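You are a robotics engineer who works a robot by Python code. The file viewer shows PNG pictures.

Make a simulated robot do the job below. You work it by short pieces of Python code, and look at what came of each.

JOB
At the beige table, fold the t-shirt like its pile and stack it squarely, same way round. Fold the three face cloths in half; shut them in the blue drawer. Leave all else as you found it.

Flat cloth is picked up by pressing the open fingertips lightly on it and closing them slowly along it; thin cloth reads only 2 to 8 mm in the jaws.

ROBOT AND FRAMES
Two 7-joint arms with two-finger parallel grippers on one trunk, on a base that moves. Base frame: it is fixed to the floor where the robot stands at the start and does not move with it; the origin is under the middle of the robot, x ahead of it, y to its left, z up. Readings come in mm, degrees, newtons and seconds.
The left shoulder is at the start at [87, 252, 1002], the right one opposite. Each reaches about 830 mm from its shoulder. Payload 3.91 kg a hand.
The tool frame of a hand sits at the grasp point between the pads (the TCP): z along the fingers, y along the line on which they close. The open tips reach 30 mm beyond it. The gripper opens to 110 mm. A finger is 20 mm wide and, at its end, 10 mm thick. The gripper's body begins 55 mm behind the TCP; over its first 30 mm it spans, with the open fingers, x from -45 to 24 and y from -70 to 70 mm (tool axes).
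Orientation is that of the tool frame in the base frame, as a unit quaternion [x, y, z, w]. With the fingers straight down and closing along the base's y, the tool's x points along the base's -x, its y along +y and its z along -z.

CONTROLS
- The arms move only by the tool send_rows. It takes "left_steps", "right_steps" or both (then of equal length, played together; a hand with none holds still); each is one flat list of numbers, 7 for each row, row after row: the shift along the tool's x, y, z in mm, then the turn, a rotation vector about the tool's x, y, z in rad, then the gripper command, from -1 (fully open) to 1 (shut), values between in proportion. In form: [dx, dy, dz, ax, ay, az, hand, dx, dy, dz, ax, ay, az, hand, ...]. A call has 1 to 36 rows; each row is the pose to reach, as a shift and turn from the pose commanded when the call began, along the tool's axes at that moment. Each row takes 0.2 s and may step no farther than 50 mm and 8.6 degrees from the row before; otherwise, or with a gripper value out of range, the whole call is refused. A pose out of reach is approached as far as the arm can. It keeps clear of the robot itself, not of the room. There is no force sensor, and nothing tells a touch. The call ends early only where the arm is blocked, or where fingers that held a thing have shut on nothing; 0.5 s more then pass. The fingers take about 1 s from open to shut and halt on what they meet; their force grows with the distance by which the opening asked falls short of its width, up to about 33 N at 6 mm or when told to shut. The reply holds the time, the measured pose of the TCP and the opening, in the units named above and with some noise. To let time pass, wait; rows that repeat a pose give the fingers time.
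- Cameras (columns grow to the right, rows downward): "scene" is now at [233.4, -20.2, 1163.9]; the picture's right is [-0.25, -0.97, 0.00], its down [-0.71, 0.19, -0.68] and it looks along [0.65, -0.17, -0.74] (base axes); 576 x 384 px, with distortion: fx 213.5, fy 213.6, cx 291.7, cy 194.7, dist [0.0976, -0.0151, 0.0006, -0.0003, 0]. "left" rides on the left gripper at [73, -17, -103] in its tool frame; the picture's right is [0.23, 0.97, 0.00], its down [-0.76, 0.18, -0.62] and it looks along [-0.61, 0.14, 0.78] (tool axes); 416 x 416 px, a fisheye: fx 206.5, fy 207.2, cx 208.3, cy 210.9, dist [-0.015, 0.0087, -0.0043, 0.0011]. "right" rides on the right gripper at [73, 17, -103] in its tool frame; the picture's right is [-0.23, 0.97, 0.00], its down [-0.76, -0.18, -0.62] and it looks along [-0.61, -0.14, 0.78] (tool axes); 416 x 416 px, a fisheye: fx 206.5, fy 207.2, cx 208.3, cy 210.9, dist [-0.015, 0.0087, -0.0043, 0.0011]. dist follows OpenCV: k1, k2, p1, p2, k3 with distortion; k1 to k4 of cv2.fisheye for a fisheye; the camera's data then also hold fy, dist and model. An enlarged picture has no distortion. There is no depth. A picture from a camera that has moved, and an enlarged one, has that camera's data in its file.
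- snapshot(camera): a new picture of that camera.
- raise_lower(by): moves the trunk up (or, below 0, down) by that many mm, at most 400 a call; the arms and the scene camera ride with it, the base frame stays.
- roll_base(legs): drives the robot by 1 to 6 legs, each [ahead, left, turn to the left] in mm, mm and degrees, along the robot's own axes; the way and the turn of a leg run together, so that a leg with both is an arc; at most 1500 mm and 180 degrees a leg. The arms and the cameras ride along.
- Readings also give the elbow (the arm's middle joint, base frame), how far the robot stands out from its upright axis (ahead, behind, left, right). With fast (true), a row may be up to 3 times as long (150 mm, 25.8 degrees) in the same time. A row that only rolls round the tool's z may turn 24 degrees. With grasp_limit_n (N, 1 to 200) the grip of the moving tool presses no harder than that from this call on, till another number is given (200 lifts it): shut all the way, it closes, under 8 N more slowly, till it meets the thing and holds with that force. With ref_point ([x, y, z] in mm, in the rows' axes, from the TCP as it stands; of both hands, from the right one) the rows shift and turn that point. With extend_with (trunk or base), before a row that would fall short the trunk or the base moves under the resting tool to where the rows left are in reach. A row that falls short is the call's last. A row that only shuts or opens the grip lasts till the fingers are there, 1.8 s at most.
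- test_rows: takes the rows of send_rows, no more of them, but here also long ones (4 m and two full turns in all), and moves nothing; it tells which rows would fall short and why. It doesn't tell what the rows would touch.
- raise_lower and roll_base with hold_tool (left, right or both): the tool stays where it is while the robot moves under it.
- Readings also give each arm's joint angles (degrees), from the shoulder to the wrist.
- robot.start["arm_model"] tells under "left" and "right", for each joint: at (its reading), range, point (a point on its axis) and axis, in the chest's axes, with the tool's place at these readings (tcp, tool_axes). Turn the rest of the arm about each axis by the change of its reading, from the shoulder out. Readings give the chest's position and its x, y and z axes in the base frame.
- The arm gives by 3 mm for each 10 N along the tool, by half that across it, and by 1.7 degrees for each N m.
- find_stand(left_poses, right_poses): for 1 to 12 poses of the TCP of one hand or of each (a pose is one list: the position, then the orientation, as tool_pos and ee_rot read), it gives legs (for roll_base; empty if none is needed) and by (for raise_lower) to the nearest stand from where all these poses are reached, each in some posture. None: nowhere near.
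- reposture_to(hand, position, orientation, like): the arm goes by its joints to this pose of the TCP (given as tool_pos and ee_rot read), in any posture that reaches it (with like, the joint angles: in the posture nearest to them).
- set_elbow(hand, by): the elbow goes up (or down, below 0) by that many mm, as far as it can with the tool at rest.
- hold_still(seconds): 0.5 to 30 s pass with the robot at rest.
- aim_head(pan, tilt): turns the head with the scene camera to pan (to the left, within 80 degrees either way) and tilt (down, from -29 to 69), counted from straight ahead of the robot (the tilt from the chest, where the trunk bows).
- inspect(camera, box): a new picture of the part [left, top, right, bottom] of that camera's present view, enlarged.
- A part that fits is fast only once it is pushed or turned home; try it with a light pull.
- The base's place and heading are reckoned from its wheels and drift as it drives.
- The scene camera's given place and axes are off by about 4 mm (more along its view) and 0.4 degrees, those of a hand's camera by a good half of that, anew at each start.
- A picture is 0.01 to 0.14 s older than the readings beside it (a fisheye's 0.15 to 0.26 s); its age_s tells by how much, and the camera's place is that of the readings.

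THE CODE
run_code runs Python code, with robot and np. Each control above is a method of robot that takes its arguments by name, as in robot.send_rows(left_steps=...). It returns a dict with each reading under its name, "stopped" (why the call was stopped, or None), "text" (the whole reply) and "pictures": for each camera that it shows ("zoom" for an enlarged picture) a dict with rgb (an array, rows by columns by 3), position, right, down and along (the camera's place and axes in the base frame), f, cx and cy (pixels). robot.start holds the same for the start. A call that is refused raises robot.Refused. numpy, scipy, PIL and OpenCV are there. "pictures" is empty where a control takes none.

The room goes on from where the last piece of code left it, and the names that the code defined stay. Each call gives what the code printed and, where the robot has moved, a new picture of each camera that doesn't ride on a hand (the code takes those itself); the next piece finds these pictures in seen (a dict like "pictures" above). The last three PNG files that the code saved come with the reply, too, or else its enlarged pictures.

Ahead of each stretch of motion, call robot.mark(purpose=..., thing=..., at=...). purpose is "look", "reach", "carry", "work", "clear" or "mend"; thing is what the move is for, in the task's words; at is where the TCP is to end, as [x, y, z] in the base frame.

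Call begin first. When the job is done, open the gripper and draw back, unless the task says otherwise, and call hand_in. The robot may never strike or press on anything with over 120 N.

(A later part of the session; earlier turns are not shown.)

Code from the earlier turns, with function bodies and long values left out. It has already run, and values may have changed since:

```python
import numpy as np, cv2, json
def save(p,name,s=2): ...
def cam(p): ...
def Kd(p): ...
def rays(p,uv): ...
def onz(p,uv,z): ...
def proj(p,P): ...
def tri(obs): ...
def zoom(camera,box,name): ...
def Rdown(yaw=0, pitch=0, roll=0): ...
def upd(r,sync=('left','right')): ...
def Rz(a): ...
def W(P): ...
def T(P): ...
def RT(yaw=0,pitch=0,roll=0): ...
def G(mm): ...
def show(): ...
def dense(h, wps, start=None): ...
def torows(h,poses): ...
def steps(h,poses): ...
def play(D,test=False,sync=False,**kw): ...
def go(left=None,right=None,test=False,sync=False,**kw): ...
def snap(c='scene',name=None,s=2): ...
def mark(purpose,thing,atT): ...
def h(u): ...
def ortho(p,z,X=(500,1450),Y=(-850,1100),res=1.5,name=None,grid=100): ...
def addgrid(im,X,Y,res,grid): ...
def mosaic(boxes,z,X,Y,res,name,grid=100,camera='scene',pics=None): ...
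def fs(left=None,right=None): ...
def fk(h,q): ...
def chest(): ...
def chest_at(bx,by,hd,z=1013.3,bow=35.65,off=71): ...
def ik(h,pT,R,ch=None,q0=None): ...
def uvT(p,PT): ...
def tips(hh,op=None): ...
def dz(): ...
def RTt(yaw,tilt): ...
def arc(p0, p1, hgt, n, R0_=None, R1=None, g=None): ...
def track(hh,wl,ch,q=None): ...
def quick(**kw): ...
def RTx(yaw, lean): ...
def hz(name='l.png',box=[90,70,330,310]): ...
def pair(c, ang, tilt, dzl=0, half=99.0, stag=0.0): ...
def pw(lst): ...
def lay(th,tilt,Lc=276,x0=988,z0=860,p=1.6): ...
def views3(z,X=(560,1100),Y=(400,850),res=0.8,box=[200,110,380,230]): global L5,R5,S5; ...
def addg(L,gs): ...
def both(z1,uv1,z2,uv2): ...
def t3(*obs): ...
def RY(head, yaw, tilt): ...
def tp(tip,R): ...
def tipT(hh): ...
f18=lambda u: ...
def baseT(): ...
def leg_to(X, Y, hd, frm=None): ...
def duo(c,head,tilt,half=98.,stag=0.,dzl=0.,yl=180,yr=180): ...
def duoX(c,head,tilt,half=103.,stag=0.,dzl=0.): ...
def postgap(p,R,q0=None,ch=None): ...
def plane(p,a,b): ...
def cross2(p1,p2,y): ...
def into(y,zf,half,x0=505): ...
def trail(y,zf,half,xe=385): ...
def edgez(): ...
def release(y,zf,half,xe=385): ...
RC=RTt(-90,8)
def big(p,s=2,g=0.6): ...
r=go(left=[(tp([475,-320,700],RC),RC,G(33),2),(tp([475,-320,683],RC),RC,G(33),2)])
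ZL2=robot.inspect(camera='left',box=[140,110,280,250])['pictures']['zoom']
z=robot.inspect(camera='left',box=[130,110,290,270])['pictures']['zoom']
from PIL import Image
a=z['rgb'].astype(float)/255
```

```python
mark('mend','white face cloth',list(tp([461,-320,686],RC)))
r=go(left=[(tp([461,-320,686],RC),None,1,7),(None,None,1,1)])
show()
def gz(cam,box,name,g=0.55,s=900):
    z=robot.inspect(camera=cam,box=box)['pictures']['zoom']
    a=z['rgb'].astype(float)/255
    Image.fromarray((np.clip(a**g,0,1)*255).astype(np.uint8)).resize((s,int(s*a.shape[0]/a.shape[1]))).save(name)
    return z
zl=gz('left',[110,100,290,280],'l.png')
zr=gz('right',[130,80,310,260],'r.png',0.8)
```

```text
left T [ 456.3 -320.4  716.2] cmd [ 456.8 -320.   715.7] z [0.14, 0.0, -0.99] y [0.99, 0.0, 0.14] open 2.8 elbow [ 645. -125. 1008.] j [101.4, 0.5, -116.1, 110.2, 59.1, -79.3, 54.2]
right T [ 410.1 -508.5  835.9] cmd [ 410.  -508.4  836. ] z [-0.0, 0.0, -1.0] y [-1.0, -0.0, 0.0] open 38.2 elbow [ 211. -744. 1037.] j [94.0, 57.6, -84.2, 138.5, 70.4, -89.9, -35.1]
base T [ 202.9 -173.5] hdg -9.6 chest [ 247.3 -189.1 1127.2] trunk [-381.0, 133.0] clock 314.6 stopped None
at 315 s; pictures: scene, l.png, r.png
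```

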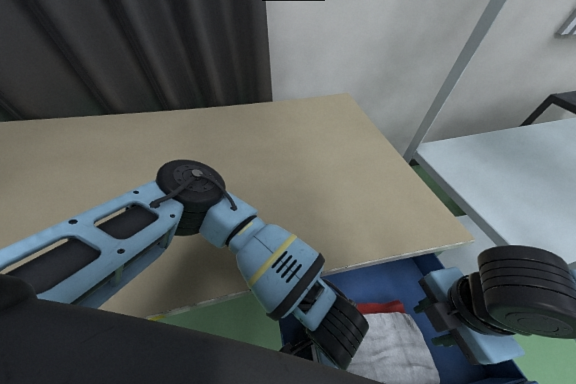

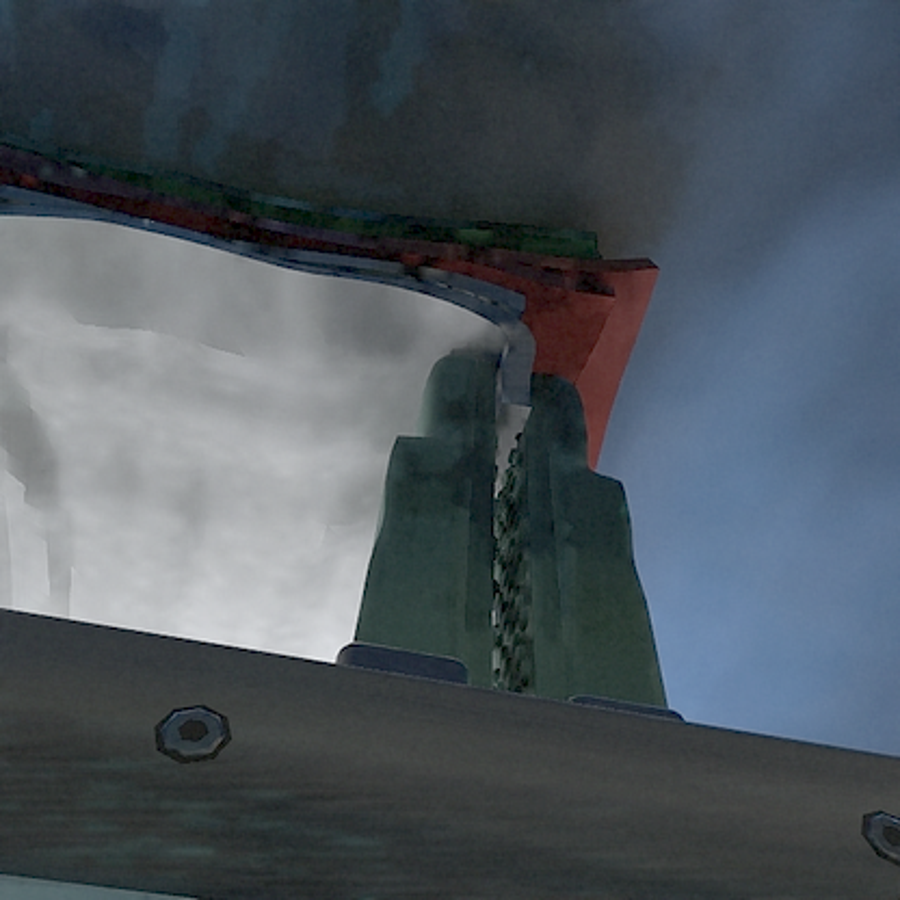

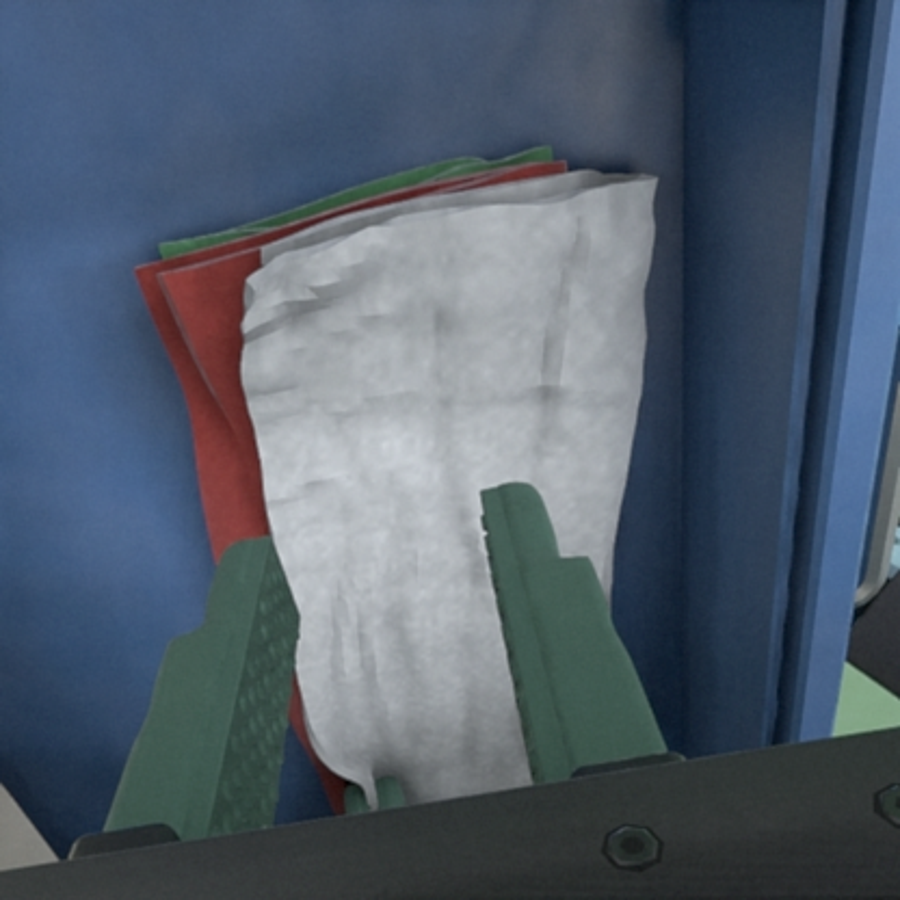

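```python
mark('mend','white face cloth',list(tp([392,-320,758],RC)))
path=[(tp([450,-320,718],RC),None,None,3),(tp([424,-320,747],RC),None,None,3),(tp([392,-320,758],RC),None,None,3)]
print(go(left=path,test=True))
r=go(left=path)
show()
zl=gz('left',[60,80,300,320],'l.png')
zr=gz('right',[110,70,310,270],'r.png',0.8)
```

```text
left n 9 max step [14.  0.]
every row is in reach
{'stopped': None, 'text': 'every row is in reach', 'every row is in reach': '', 'pictures': {}}
left T [ 387.7 -320.4  787.8] cmd [ 387.8 -320.   787.7] z [0.14, 0.0, -0.99] y [0.99, 0.0, 0.14] open 2.8 elbow [ 625. -169. 1032.] j [105.1, -7.7, -109.4, 118.4, 66.7, -88.6, 65.6]
right T [ 410.2 -508.4  835.8] cmd [ 410.  -508.4  836. ] z [-0.0, 0.0, -1.0] y [-1.0, -0.0, 0.0] open 38.2 elbow [ 211. -744. 1036.] j [94.1, 57.6, -84.1, 138.6, 70.5, -90.0, -35.1]
base T [ 202.9 -173.5] hdg -9.6 chest [ 247.4 -189.1 1126.9] trunk [-381.0, 133.0] clock 317.0 stopped None
at 317 s; pictures: scene, l.png, r.png
```

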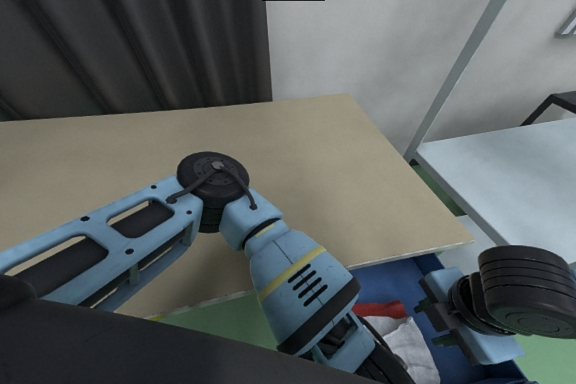

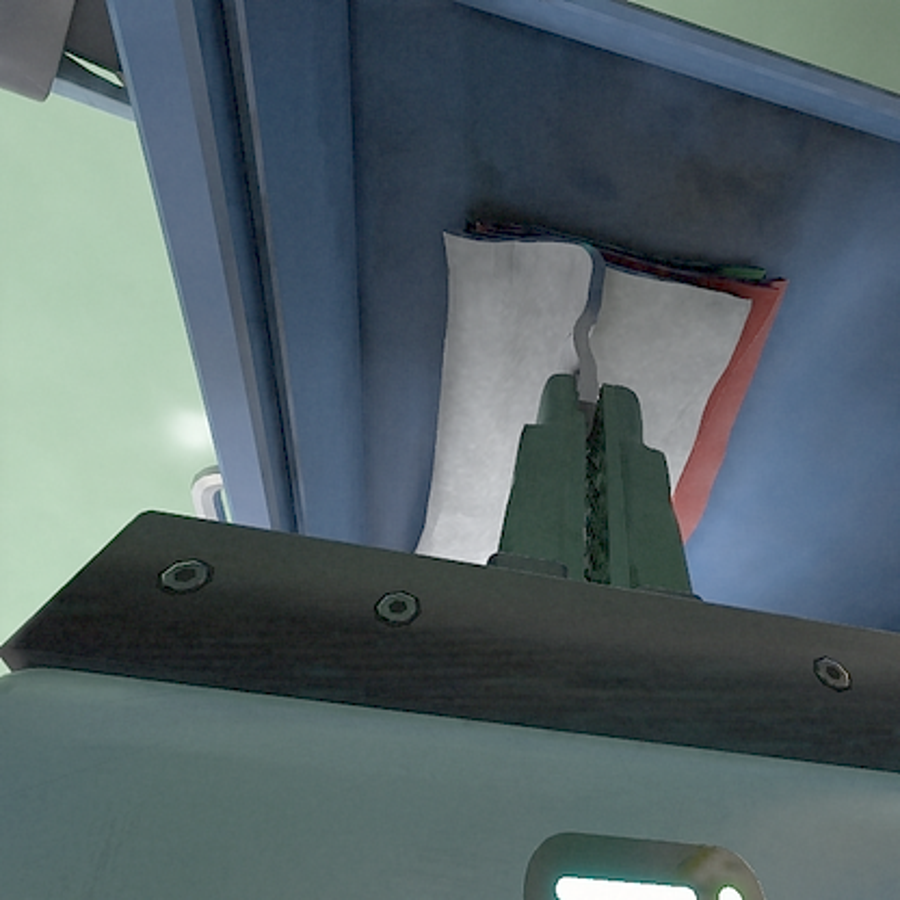

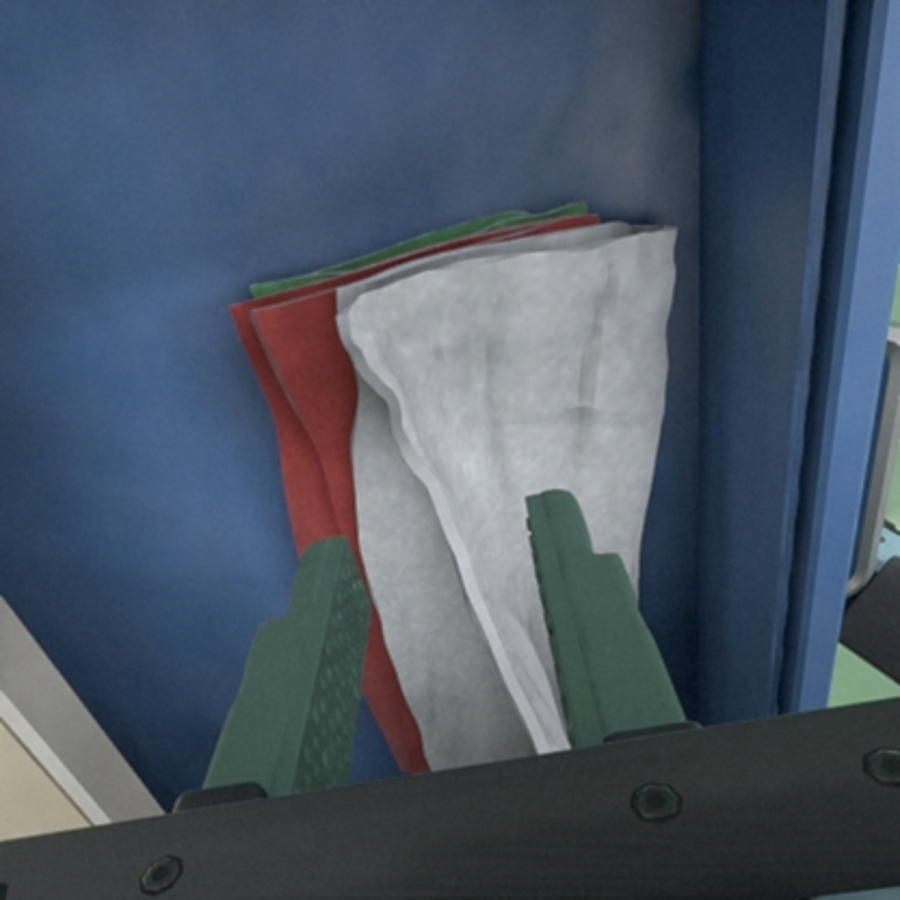

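```python
o=ortho(zl,680,X=(300,520),Y=(-420,-250),res=0.25,name='l.png',grid=20)
o=ortho(zr,680,X=(300,520),Y=(-580,-330),res=0.3,name='r.png',grid=20)
```

```text
at 317 s; pictures: l.png, r.png
```

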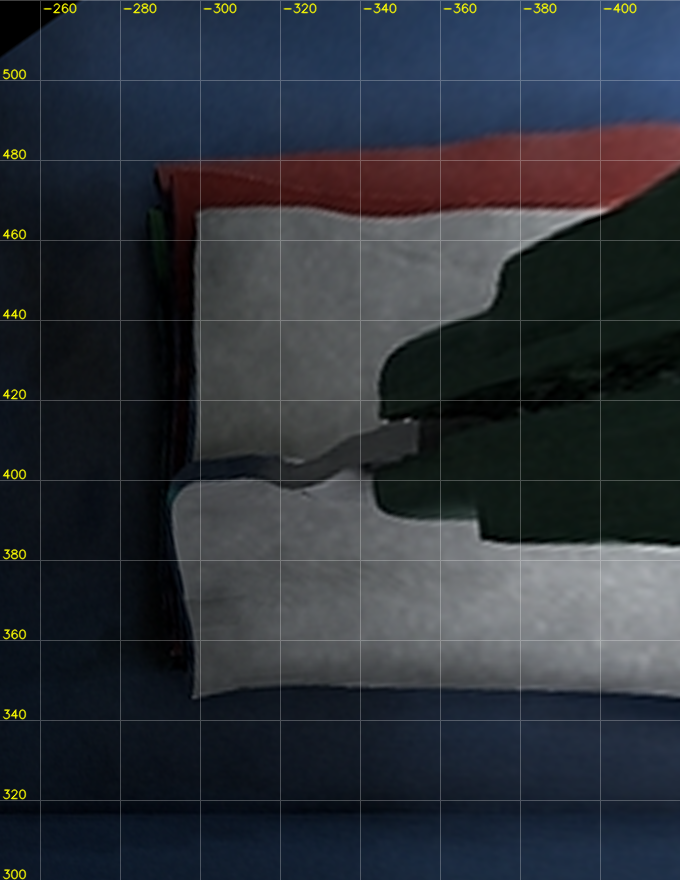

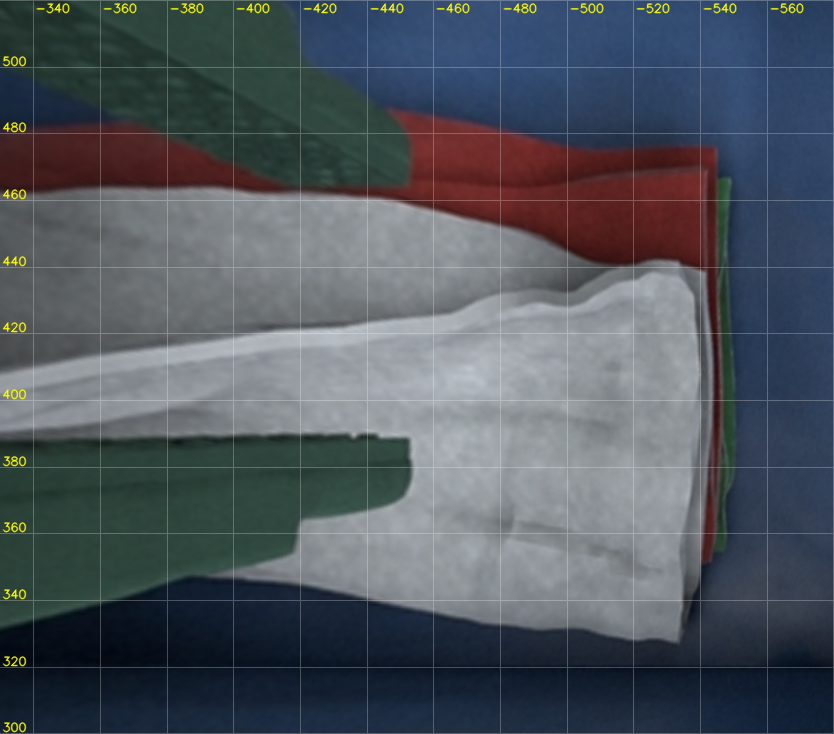

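```python
R0=RTt(-90,0)
mark('mend','white face cloth',list(tp([340,-340,776],R0)))
path=[(tp([340,-340,776],R0),R0,None,5)]
t=go(left=path,test=True)
if 'every row is in reach' in t['text']:
    r=go(left=path)
    show()
    zl=gz('left',[60,80,300,320],'l.png')
    zr=gz('right',[110,70,310,270],'r.png',0.8)
```

```text
left n 5 max step [11.   1.6]
every row is in reach
left T [ 339.8 -339.8  806.7] cmd [ 340. -340.  806.] z [-0.0, 0.0, -1.0] y [1.0, 0.0, -0.0] open 2.8 elbow [ 607. -185. 1020.] j [102.2, -11.5, -104.3, 115.9, 71.0, -87.2, 65.2]
right T [ 410.1 -508.4  835.9] cmd [ 410.  -508.4  836. ] z [-0.0, 0.0, -1.0] y [-1.0, -0.0, 0.0] open 38.2 elbow [ 211. -744. 1036.] j [94.2, 57.6, -84.1, 138.6, 70.5, -90.0, -35.1]
base T [ 202.9 -173.5] hdg -9.6 chest [ 247.2 -189.2 1126.9] trunk [-381.0, 133.0] clock 318.4 stopped None
at 318 s; pictures: scene, l.png, r.png
```

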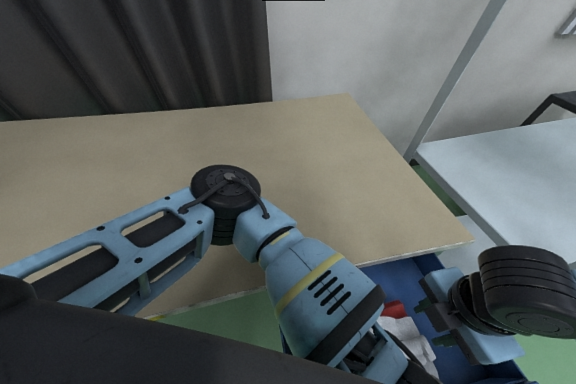

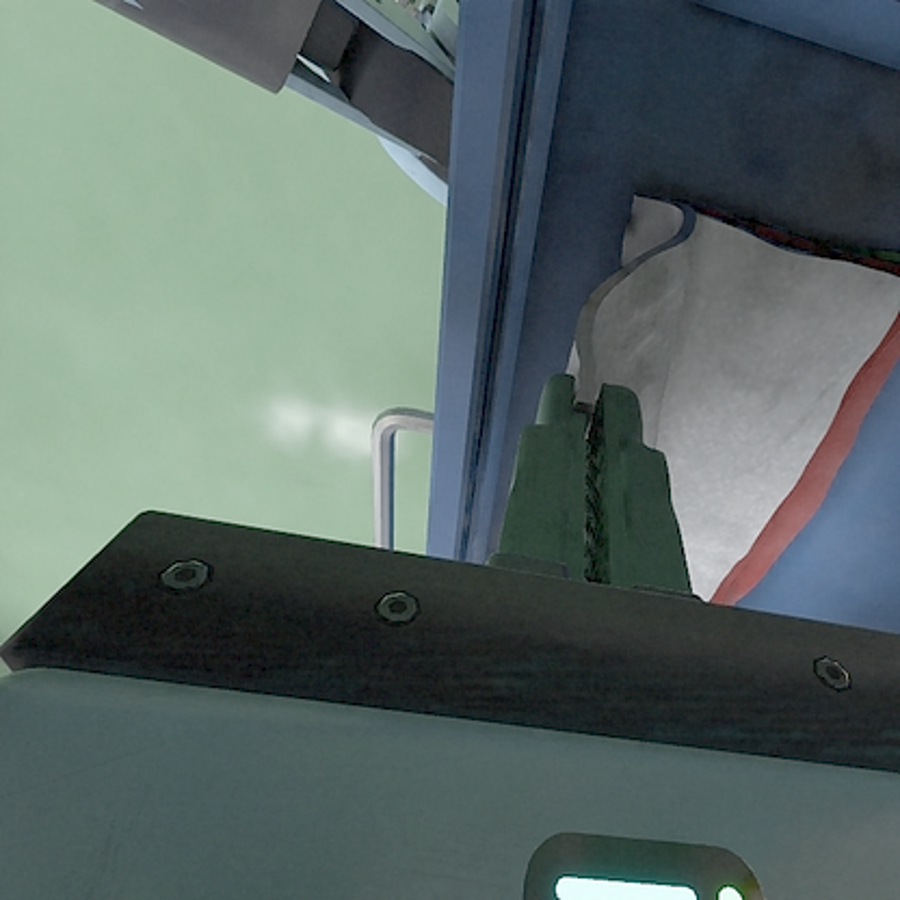

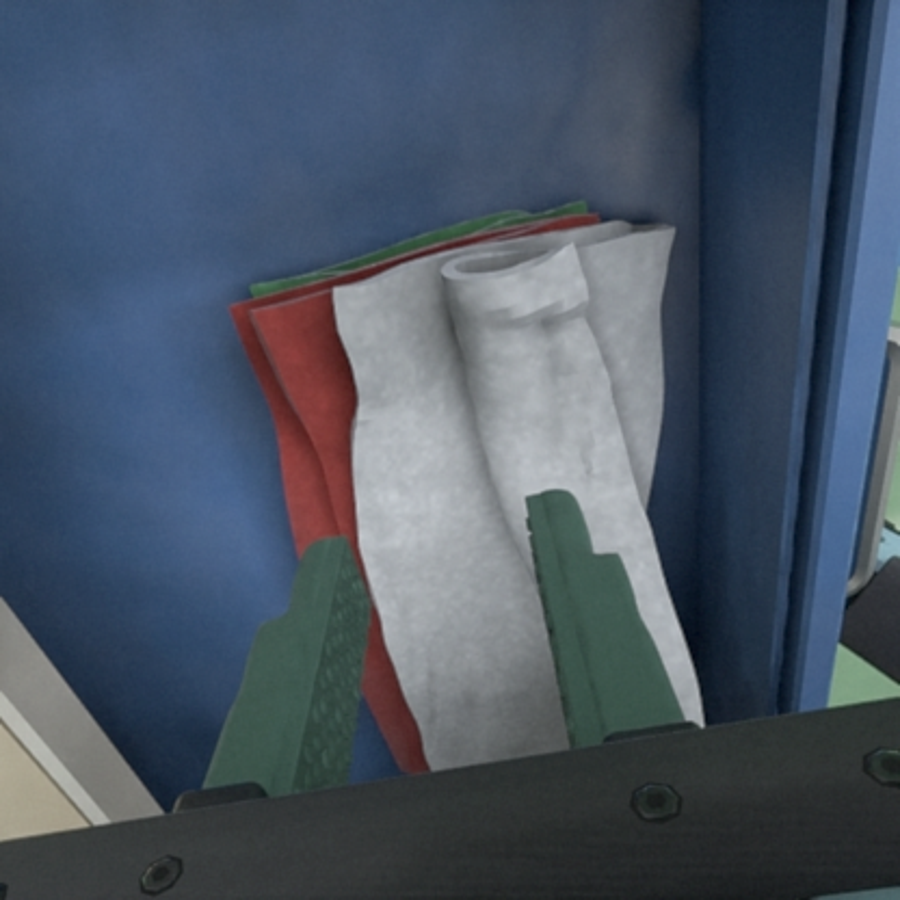

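```python
zl2=gz('left',[190,100,290,200],'l.png',0.5)
zr2=gz('right',[180,100,290,210],'r.png',0.8)
o=ortho(zr,683,X=(300,520),Y=(-580,-330),res=0.3,name='s.png',grid=20)
```

```text
at 318 s; pictures: l.png, r.png, s.png
```

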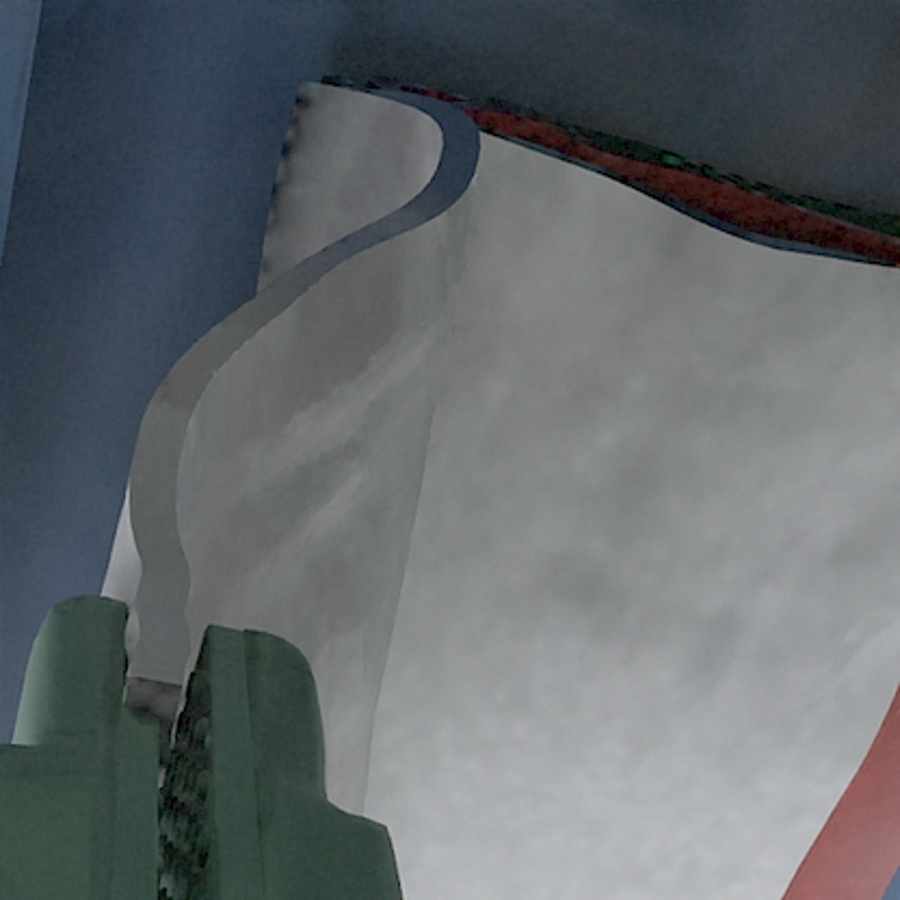

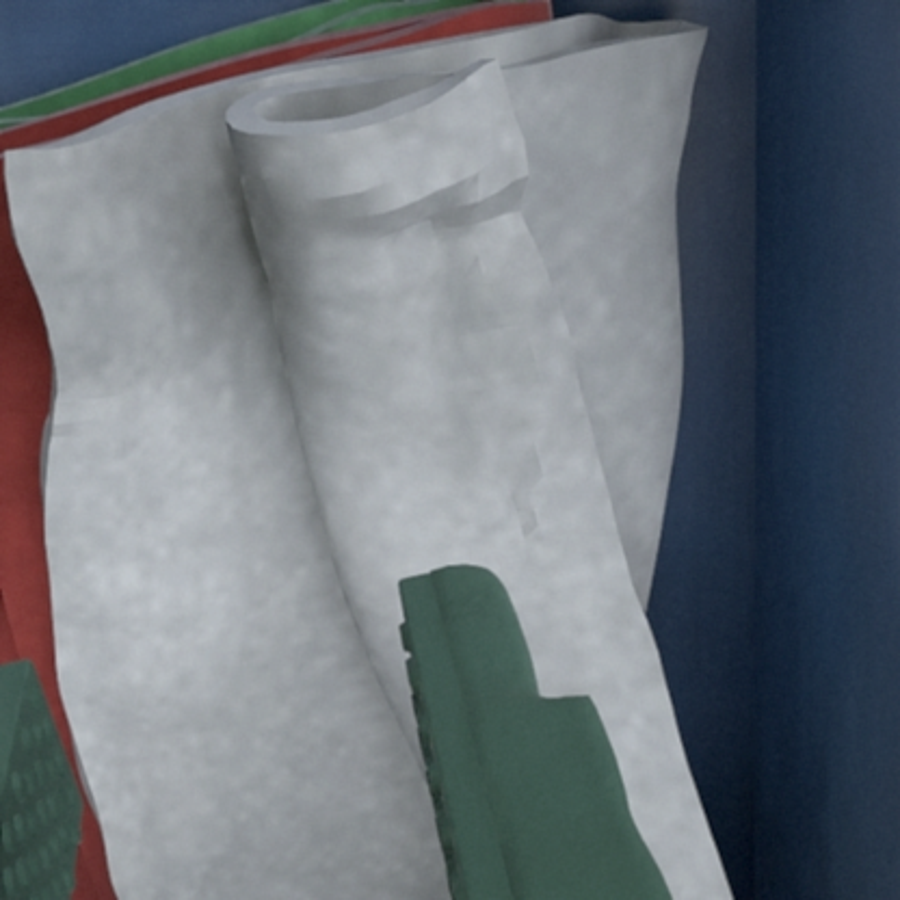

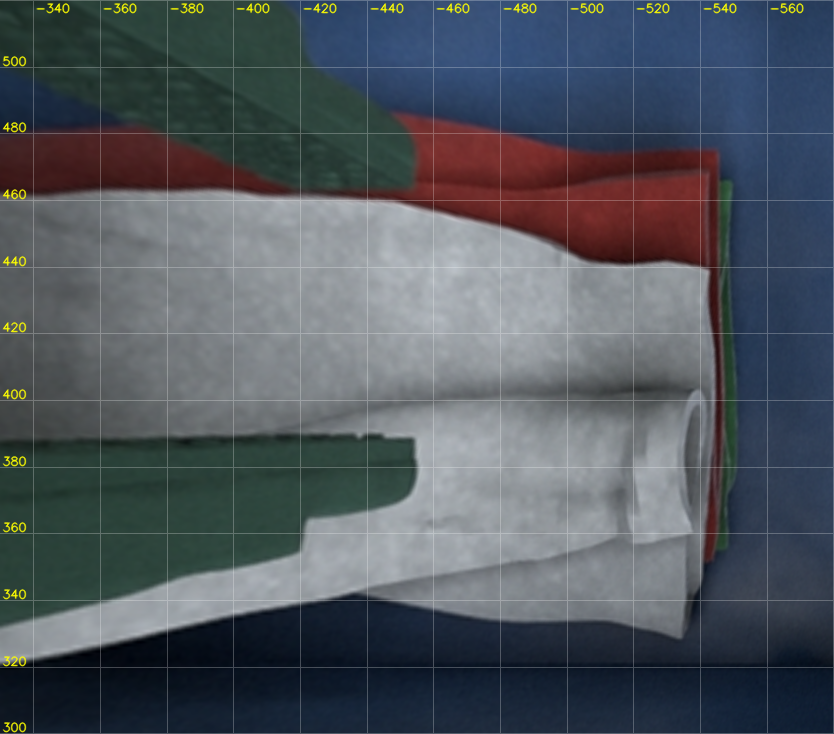

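```python
mark('mend','white face cloth',list(tp([324,-340,795],R0)))
path=[(tp([324,-340,795],R0),R0,None,3)]
t=go(left=path,test=True)
if 'every row is in reach' in t['text']:
    r=go(left=path)
    show()
    zl=gz('left',[170,90,310,230],'l.png',0.5)
    zr=gz('right',[130,90,310,270],'r.png',0.8)
```

```text
left n 3 max step [8.3 0. ]
every row is in reach
left T [ 324.5 -339.8  825.6] cmd [ 324. -340.  825.] z [-0.0, 0.0, -1.0] y [1.0, 0.0, -0.0] open 2.8 elbow [ 598. -196. 1026.] j [102.8, -13.9, -102.1, 116.7, 72.9, -89.6, 67.7]
right T [ 410.1 -508.4  835.9] cmd [ 410.  -508.4  836. ] z [-0.0, 0.0, -1.0] y [-1.0, -0.0, 0.0] open 38.2 elbow [ 211. -744. 1036.] j [94.1, 57.6, -84.1, 138.6, 70.5, -90.0, -35.1]
base T [ 202.9 -173.5] hdg -9.6 chest [ 247.2 -189.2 1126.9] trunk [-381.0, 133.0] clock 319.5 stopped None
at 320 s; pictures: scene, l.png, r.png
```

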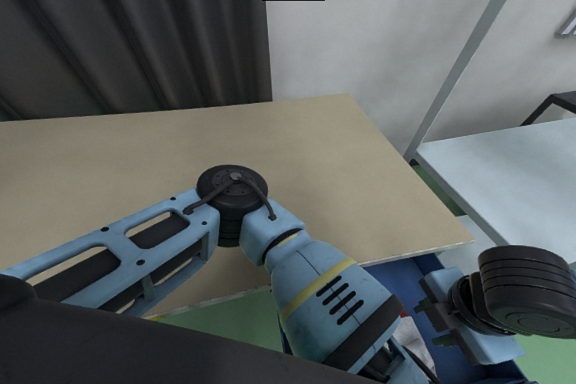

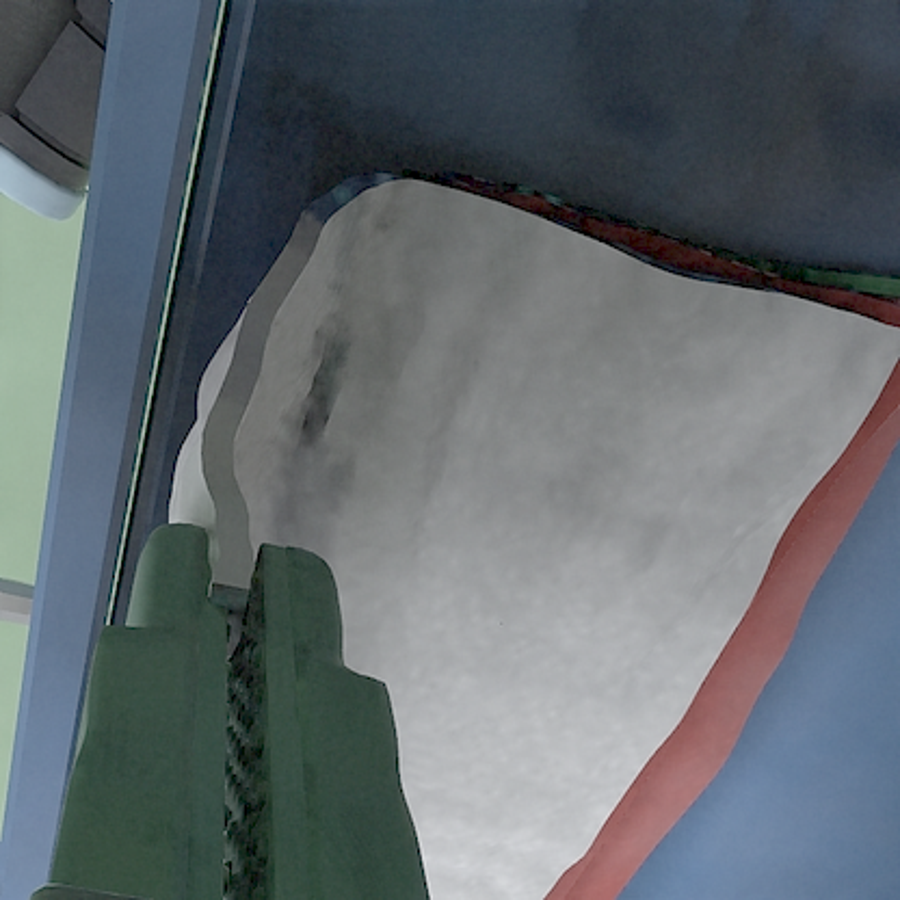

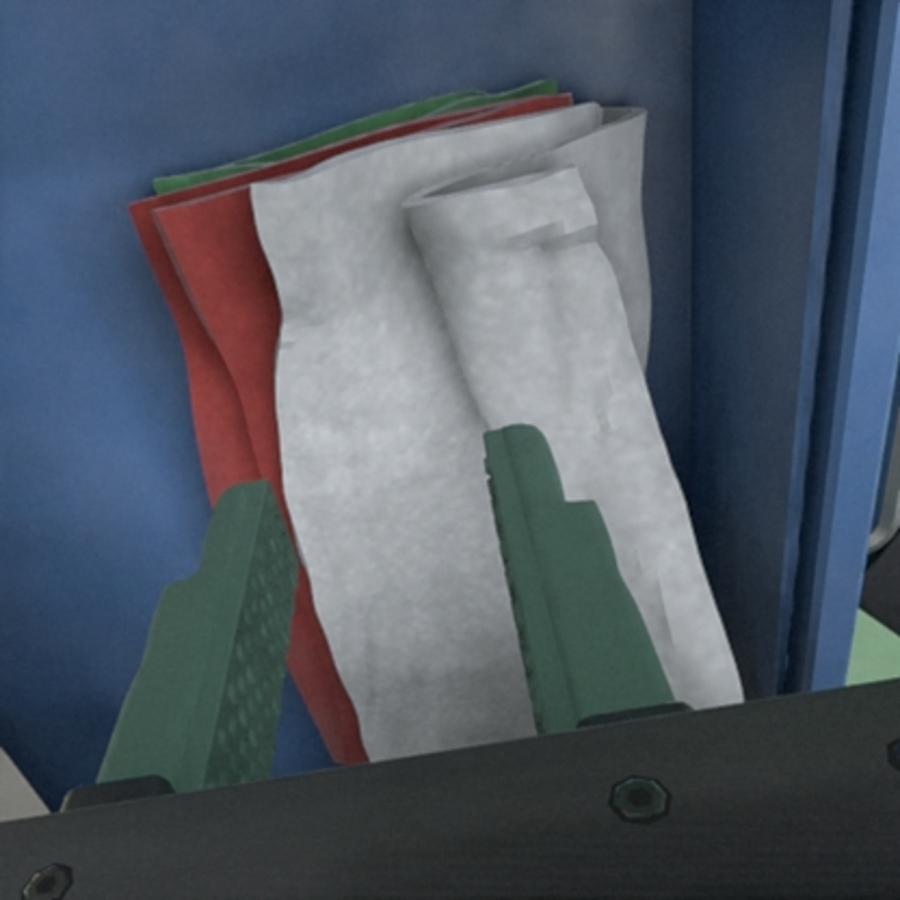

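```python
R1=RTt(-90,-8)
mark('mend','white face cloth',list(tp([428,-316,735],R1)))
path=[(tp([326,-332,783],R0),R0,None,3),(tp([362,-322,781],R0),R0,None,3),(tp([400,-316,764],RTt(-90,-4)),RTt(-90,-4),None,3),(tp([428,-316,735],R1),R1,None,3)]
t=go(left=path,test=True)
if 'every row is in reach' in t['text']:
    r=go(left=path)
    show()
    zl=gz('left',[60,80,300,320],'l.png')
    zr=gz('right',[130,90,310,270],'r.png',0.8)
    o=ortho(zl,680,X=(300,520),Y=(-420,-250),res=0.25,name='s.png',grid=20)
```

```text
left n 12 max step [15.5  1.3]
every row is in reach
left T [ 432.3 -315.7  764.6] cmd [ 432.2 -316.   764.7] z [-0.14, -0.0, -0.99] y [0.99, -0.0, -0.14] open 2.8 elbow [ 663.  -90. 1007.] j [100.8, 7.7, -105.7, 115.5, 71.6, -76.0, 46.2]
right T [ 410.  -508.5  835.9] cmd [ 410.  -508.4  836. ] z [-0.0, 0.0, -1.0] y [-1.0, -0.0, 0.0] open 38.2 elbow [ 211. -744. 1036.] j [94.3, 57.6, -84.0, 138.6, 70.6, -90.1, -35.0]
base T [ 202.9 -173.5] hdg -9.6 chest [ 247.6 -189.1 1126.2] trunk [-381.0, 133.0] clock 322.6 stopped None
at 323 s; pictures: scene, l.png, r.png, s.png
```

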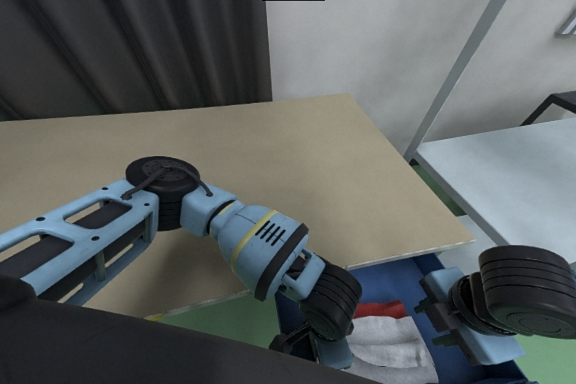

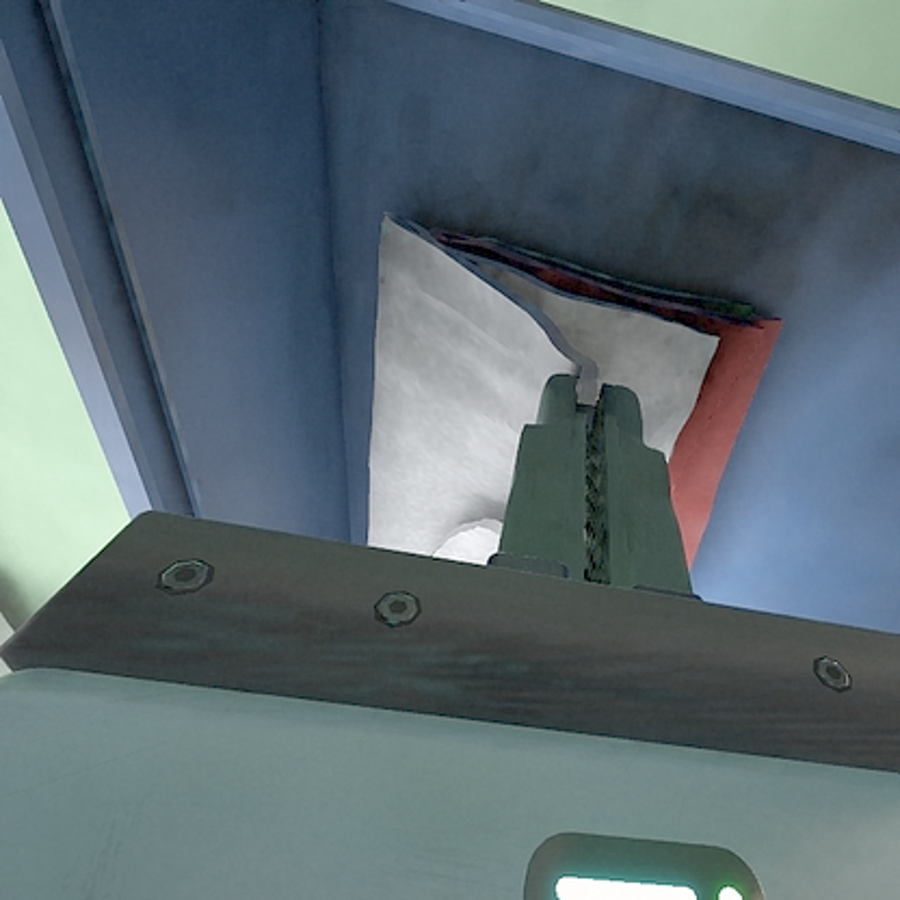

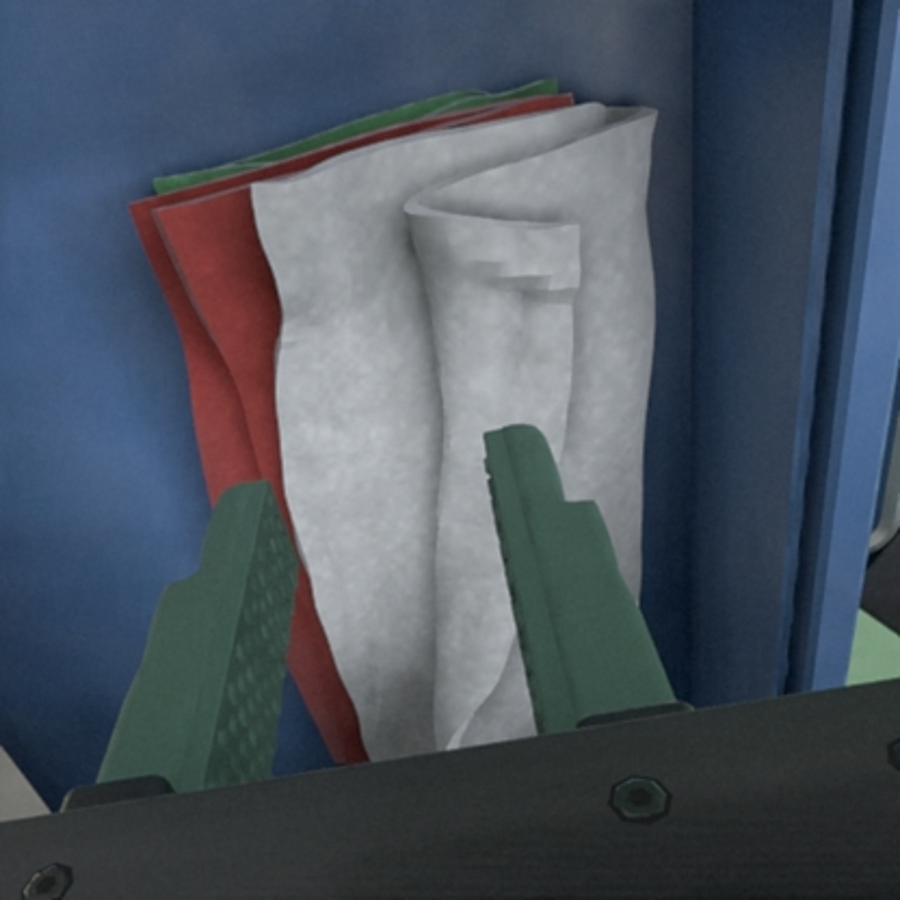

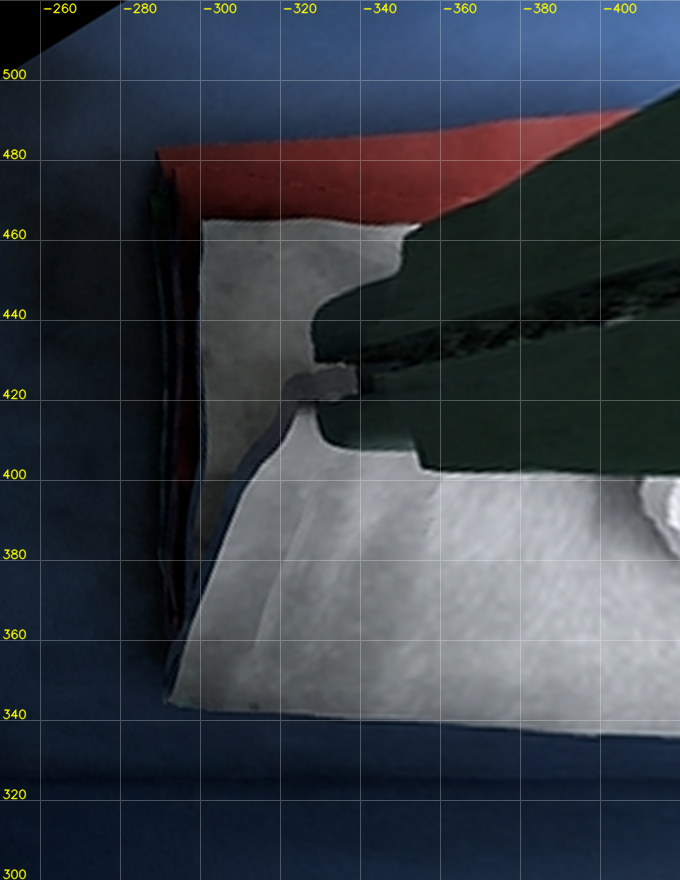

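```python
zs=gz('scene',[340,300,440,384],'s.png',0.8)
print(zs['rgb'].shape, zr['rgb'].shape)
o=ortho(zr,690,X=(300,520),Y=(-580,-330),res=0.3,name='r.png',grid=20)
o=ortho(zs,690,X=(300,520),Y=(-580,-330),res=0.3,name='l.png',grid=20)
print(T(zs['position']),T(zr['position']))
```

```text
(384, 576, 3) (416, 416, 3)
[ 387.9 -237.7 1283.3] [ 393.7 -581.   938.3]
at 323 s; pictures: s.png, r.png, l.png
```

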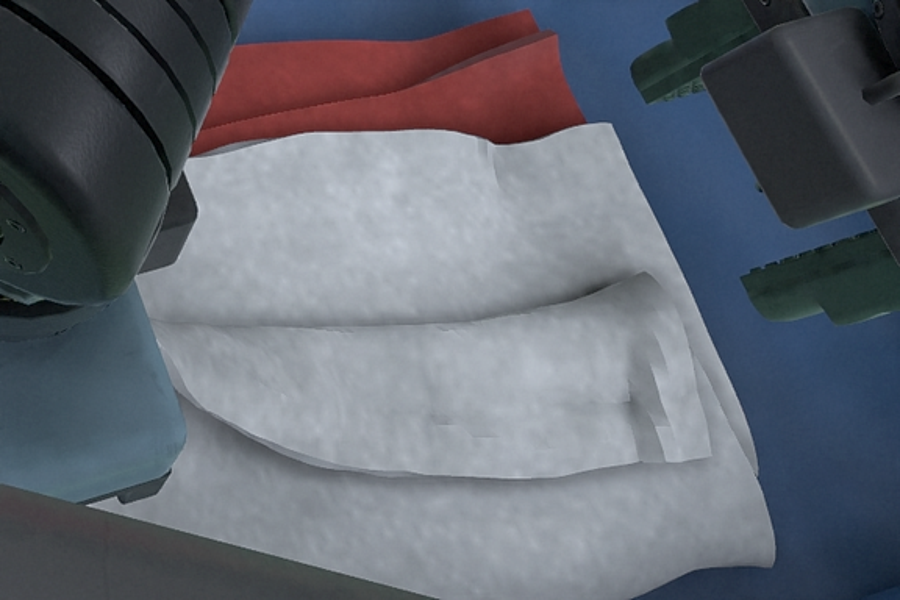

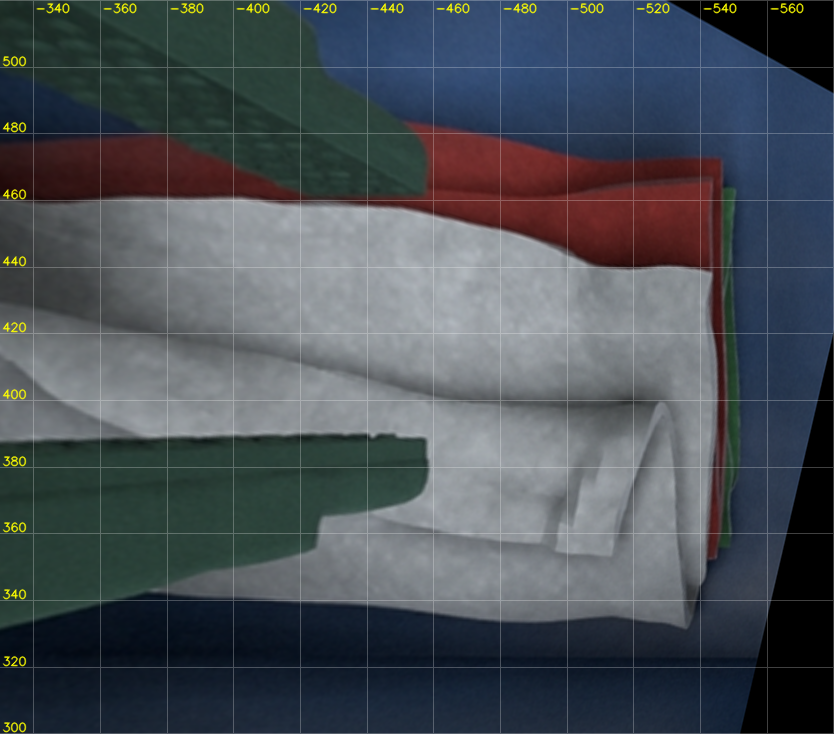

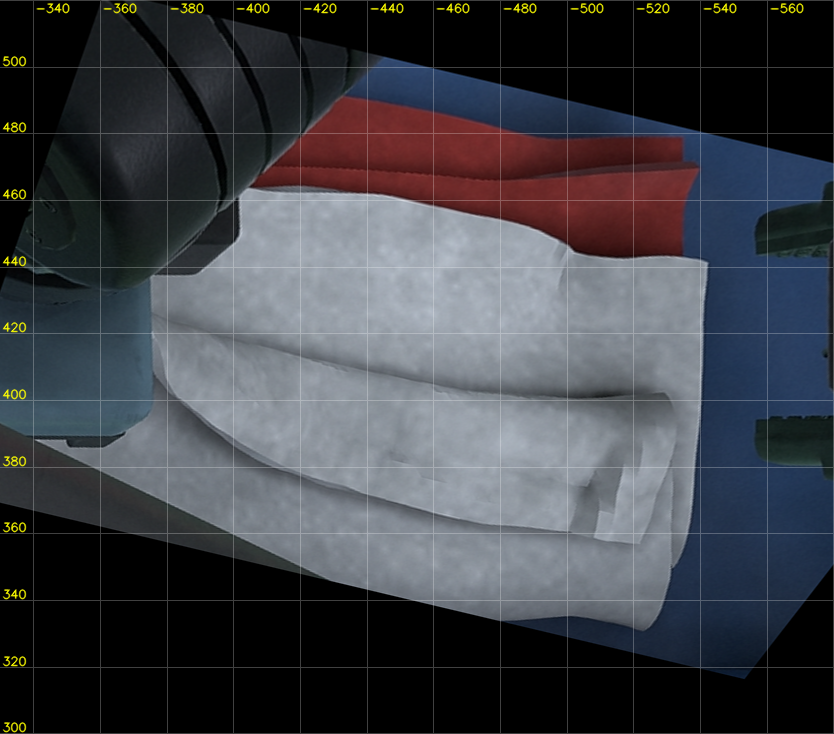

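```python
def ss(uv): return (uv[0]*576/900-0.2,uv[1]*576/900-0.2)
def sr(uv): return (uv[0]*416/900-0.3,uv[1]*416/900-0.3)
print('flap corner',t3((zs,ss((711,456))),(zr,sr((579,226)))))
print('flap pleat',t3((zs,ss((678,461))),(zr,sr((579,288)))))
print('white bottom corner',t3((zs,ss((611,124))),(zr,sr((252,185)))))
print('red top corner',t3((zs,ss((557,35))),(zr,sr((155,210)))))
print('red bottom corner',t3((zs,ss((530,11))),(zr,sr((130,204)))))
print('fold corner',t3((zs,ss((773,566))),(zr,sr((656,110)))))
print('roll corner',t3((zs,ss((648,272))),(zr,sr((406,206)))))
```

```text
flap corner ([356.4, -516.0, 702.0], [1.2, 1.2])
flap pleat ([358.4, -502.7, 709.3], [0.7, 0.7])
white bottom corner ([439.9, -542.9, 687.9], [1.4, 1.4])
red top corner ([469.0, -542.5, 683.5], [1.2, 1.2])
red bottom corner ([479.5, -543.8, 670.9], [1.6, 1.6])
fold corner ([328.2, -532.6, 671.7], [1.0, 1.0])
roll corner ([400.3, -529.1, 692.0], [1.5, 1.5])
at 323 s; pictures: none, as the robot has not moved
```

```python
pl=robot.snapshot(camera='left')['pictures']['left']; pr=robot.snapshot(camera='right')['pictures']['right']
# draw the supposed front panel top lines in both hand cameras
for nm,p in (('l.png',pl),('r.png',pr)):
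    im=(np.clip((p['rgb']/255.)**0.6,0,1)*255).astype(np.uint8)
    im=cv2.resize(im,None,fx=2.4,fy=2.4,interpolation=cv2.INTER_CUBIC)
    for (X,z,c) in ((296,760,(255,255,0)),(313,760,(255,0,0)),(313,775,(0,255,255))):
        P=W(np.array([[X,y,z] for y in np.linspace(-660,-220,45)]))
        for u,v in proj(p,P): cv2.circle(im,(int((u+.5)*2.4),int((v+.5)*2.4)),2,c,-1)
    Image.fromarray(im).save(nm)
RR=RTt(90,0)
path=[(tp([372,-504,745],RR),RR,G(32),4),(tp([361,-504,700],RR),RR,G(32),4)]
t=go(right=path,test=True)
print(postgap(tp([361,-504,700],RR),RR))
```

```text
right n 8 max step [20.9  0. ]
every row is in reach
(array([ 80.5,  60.4, -94.2, 136.2,  49.4, -79.1, -34.7]), 0.0, array([ 173., -736.,  998.]), 249)
at 323 s; pictures: scene, l.png, r.png
```

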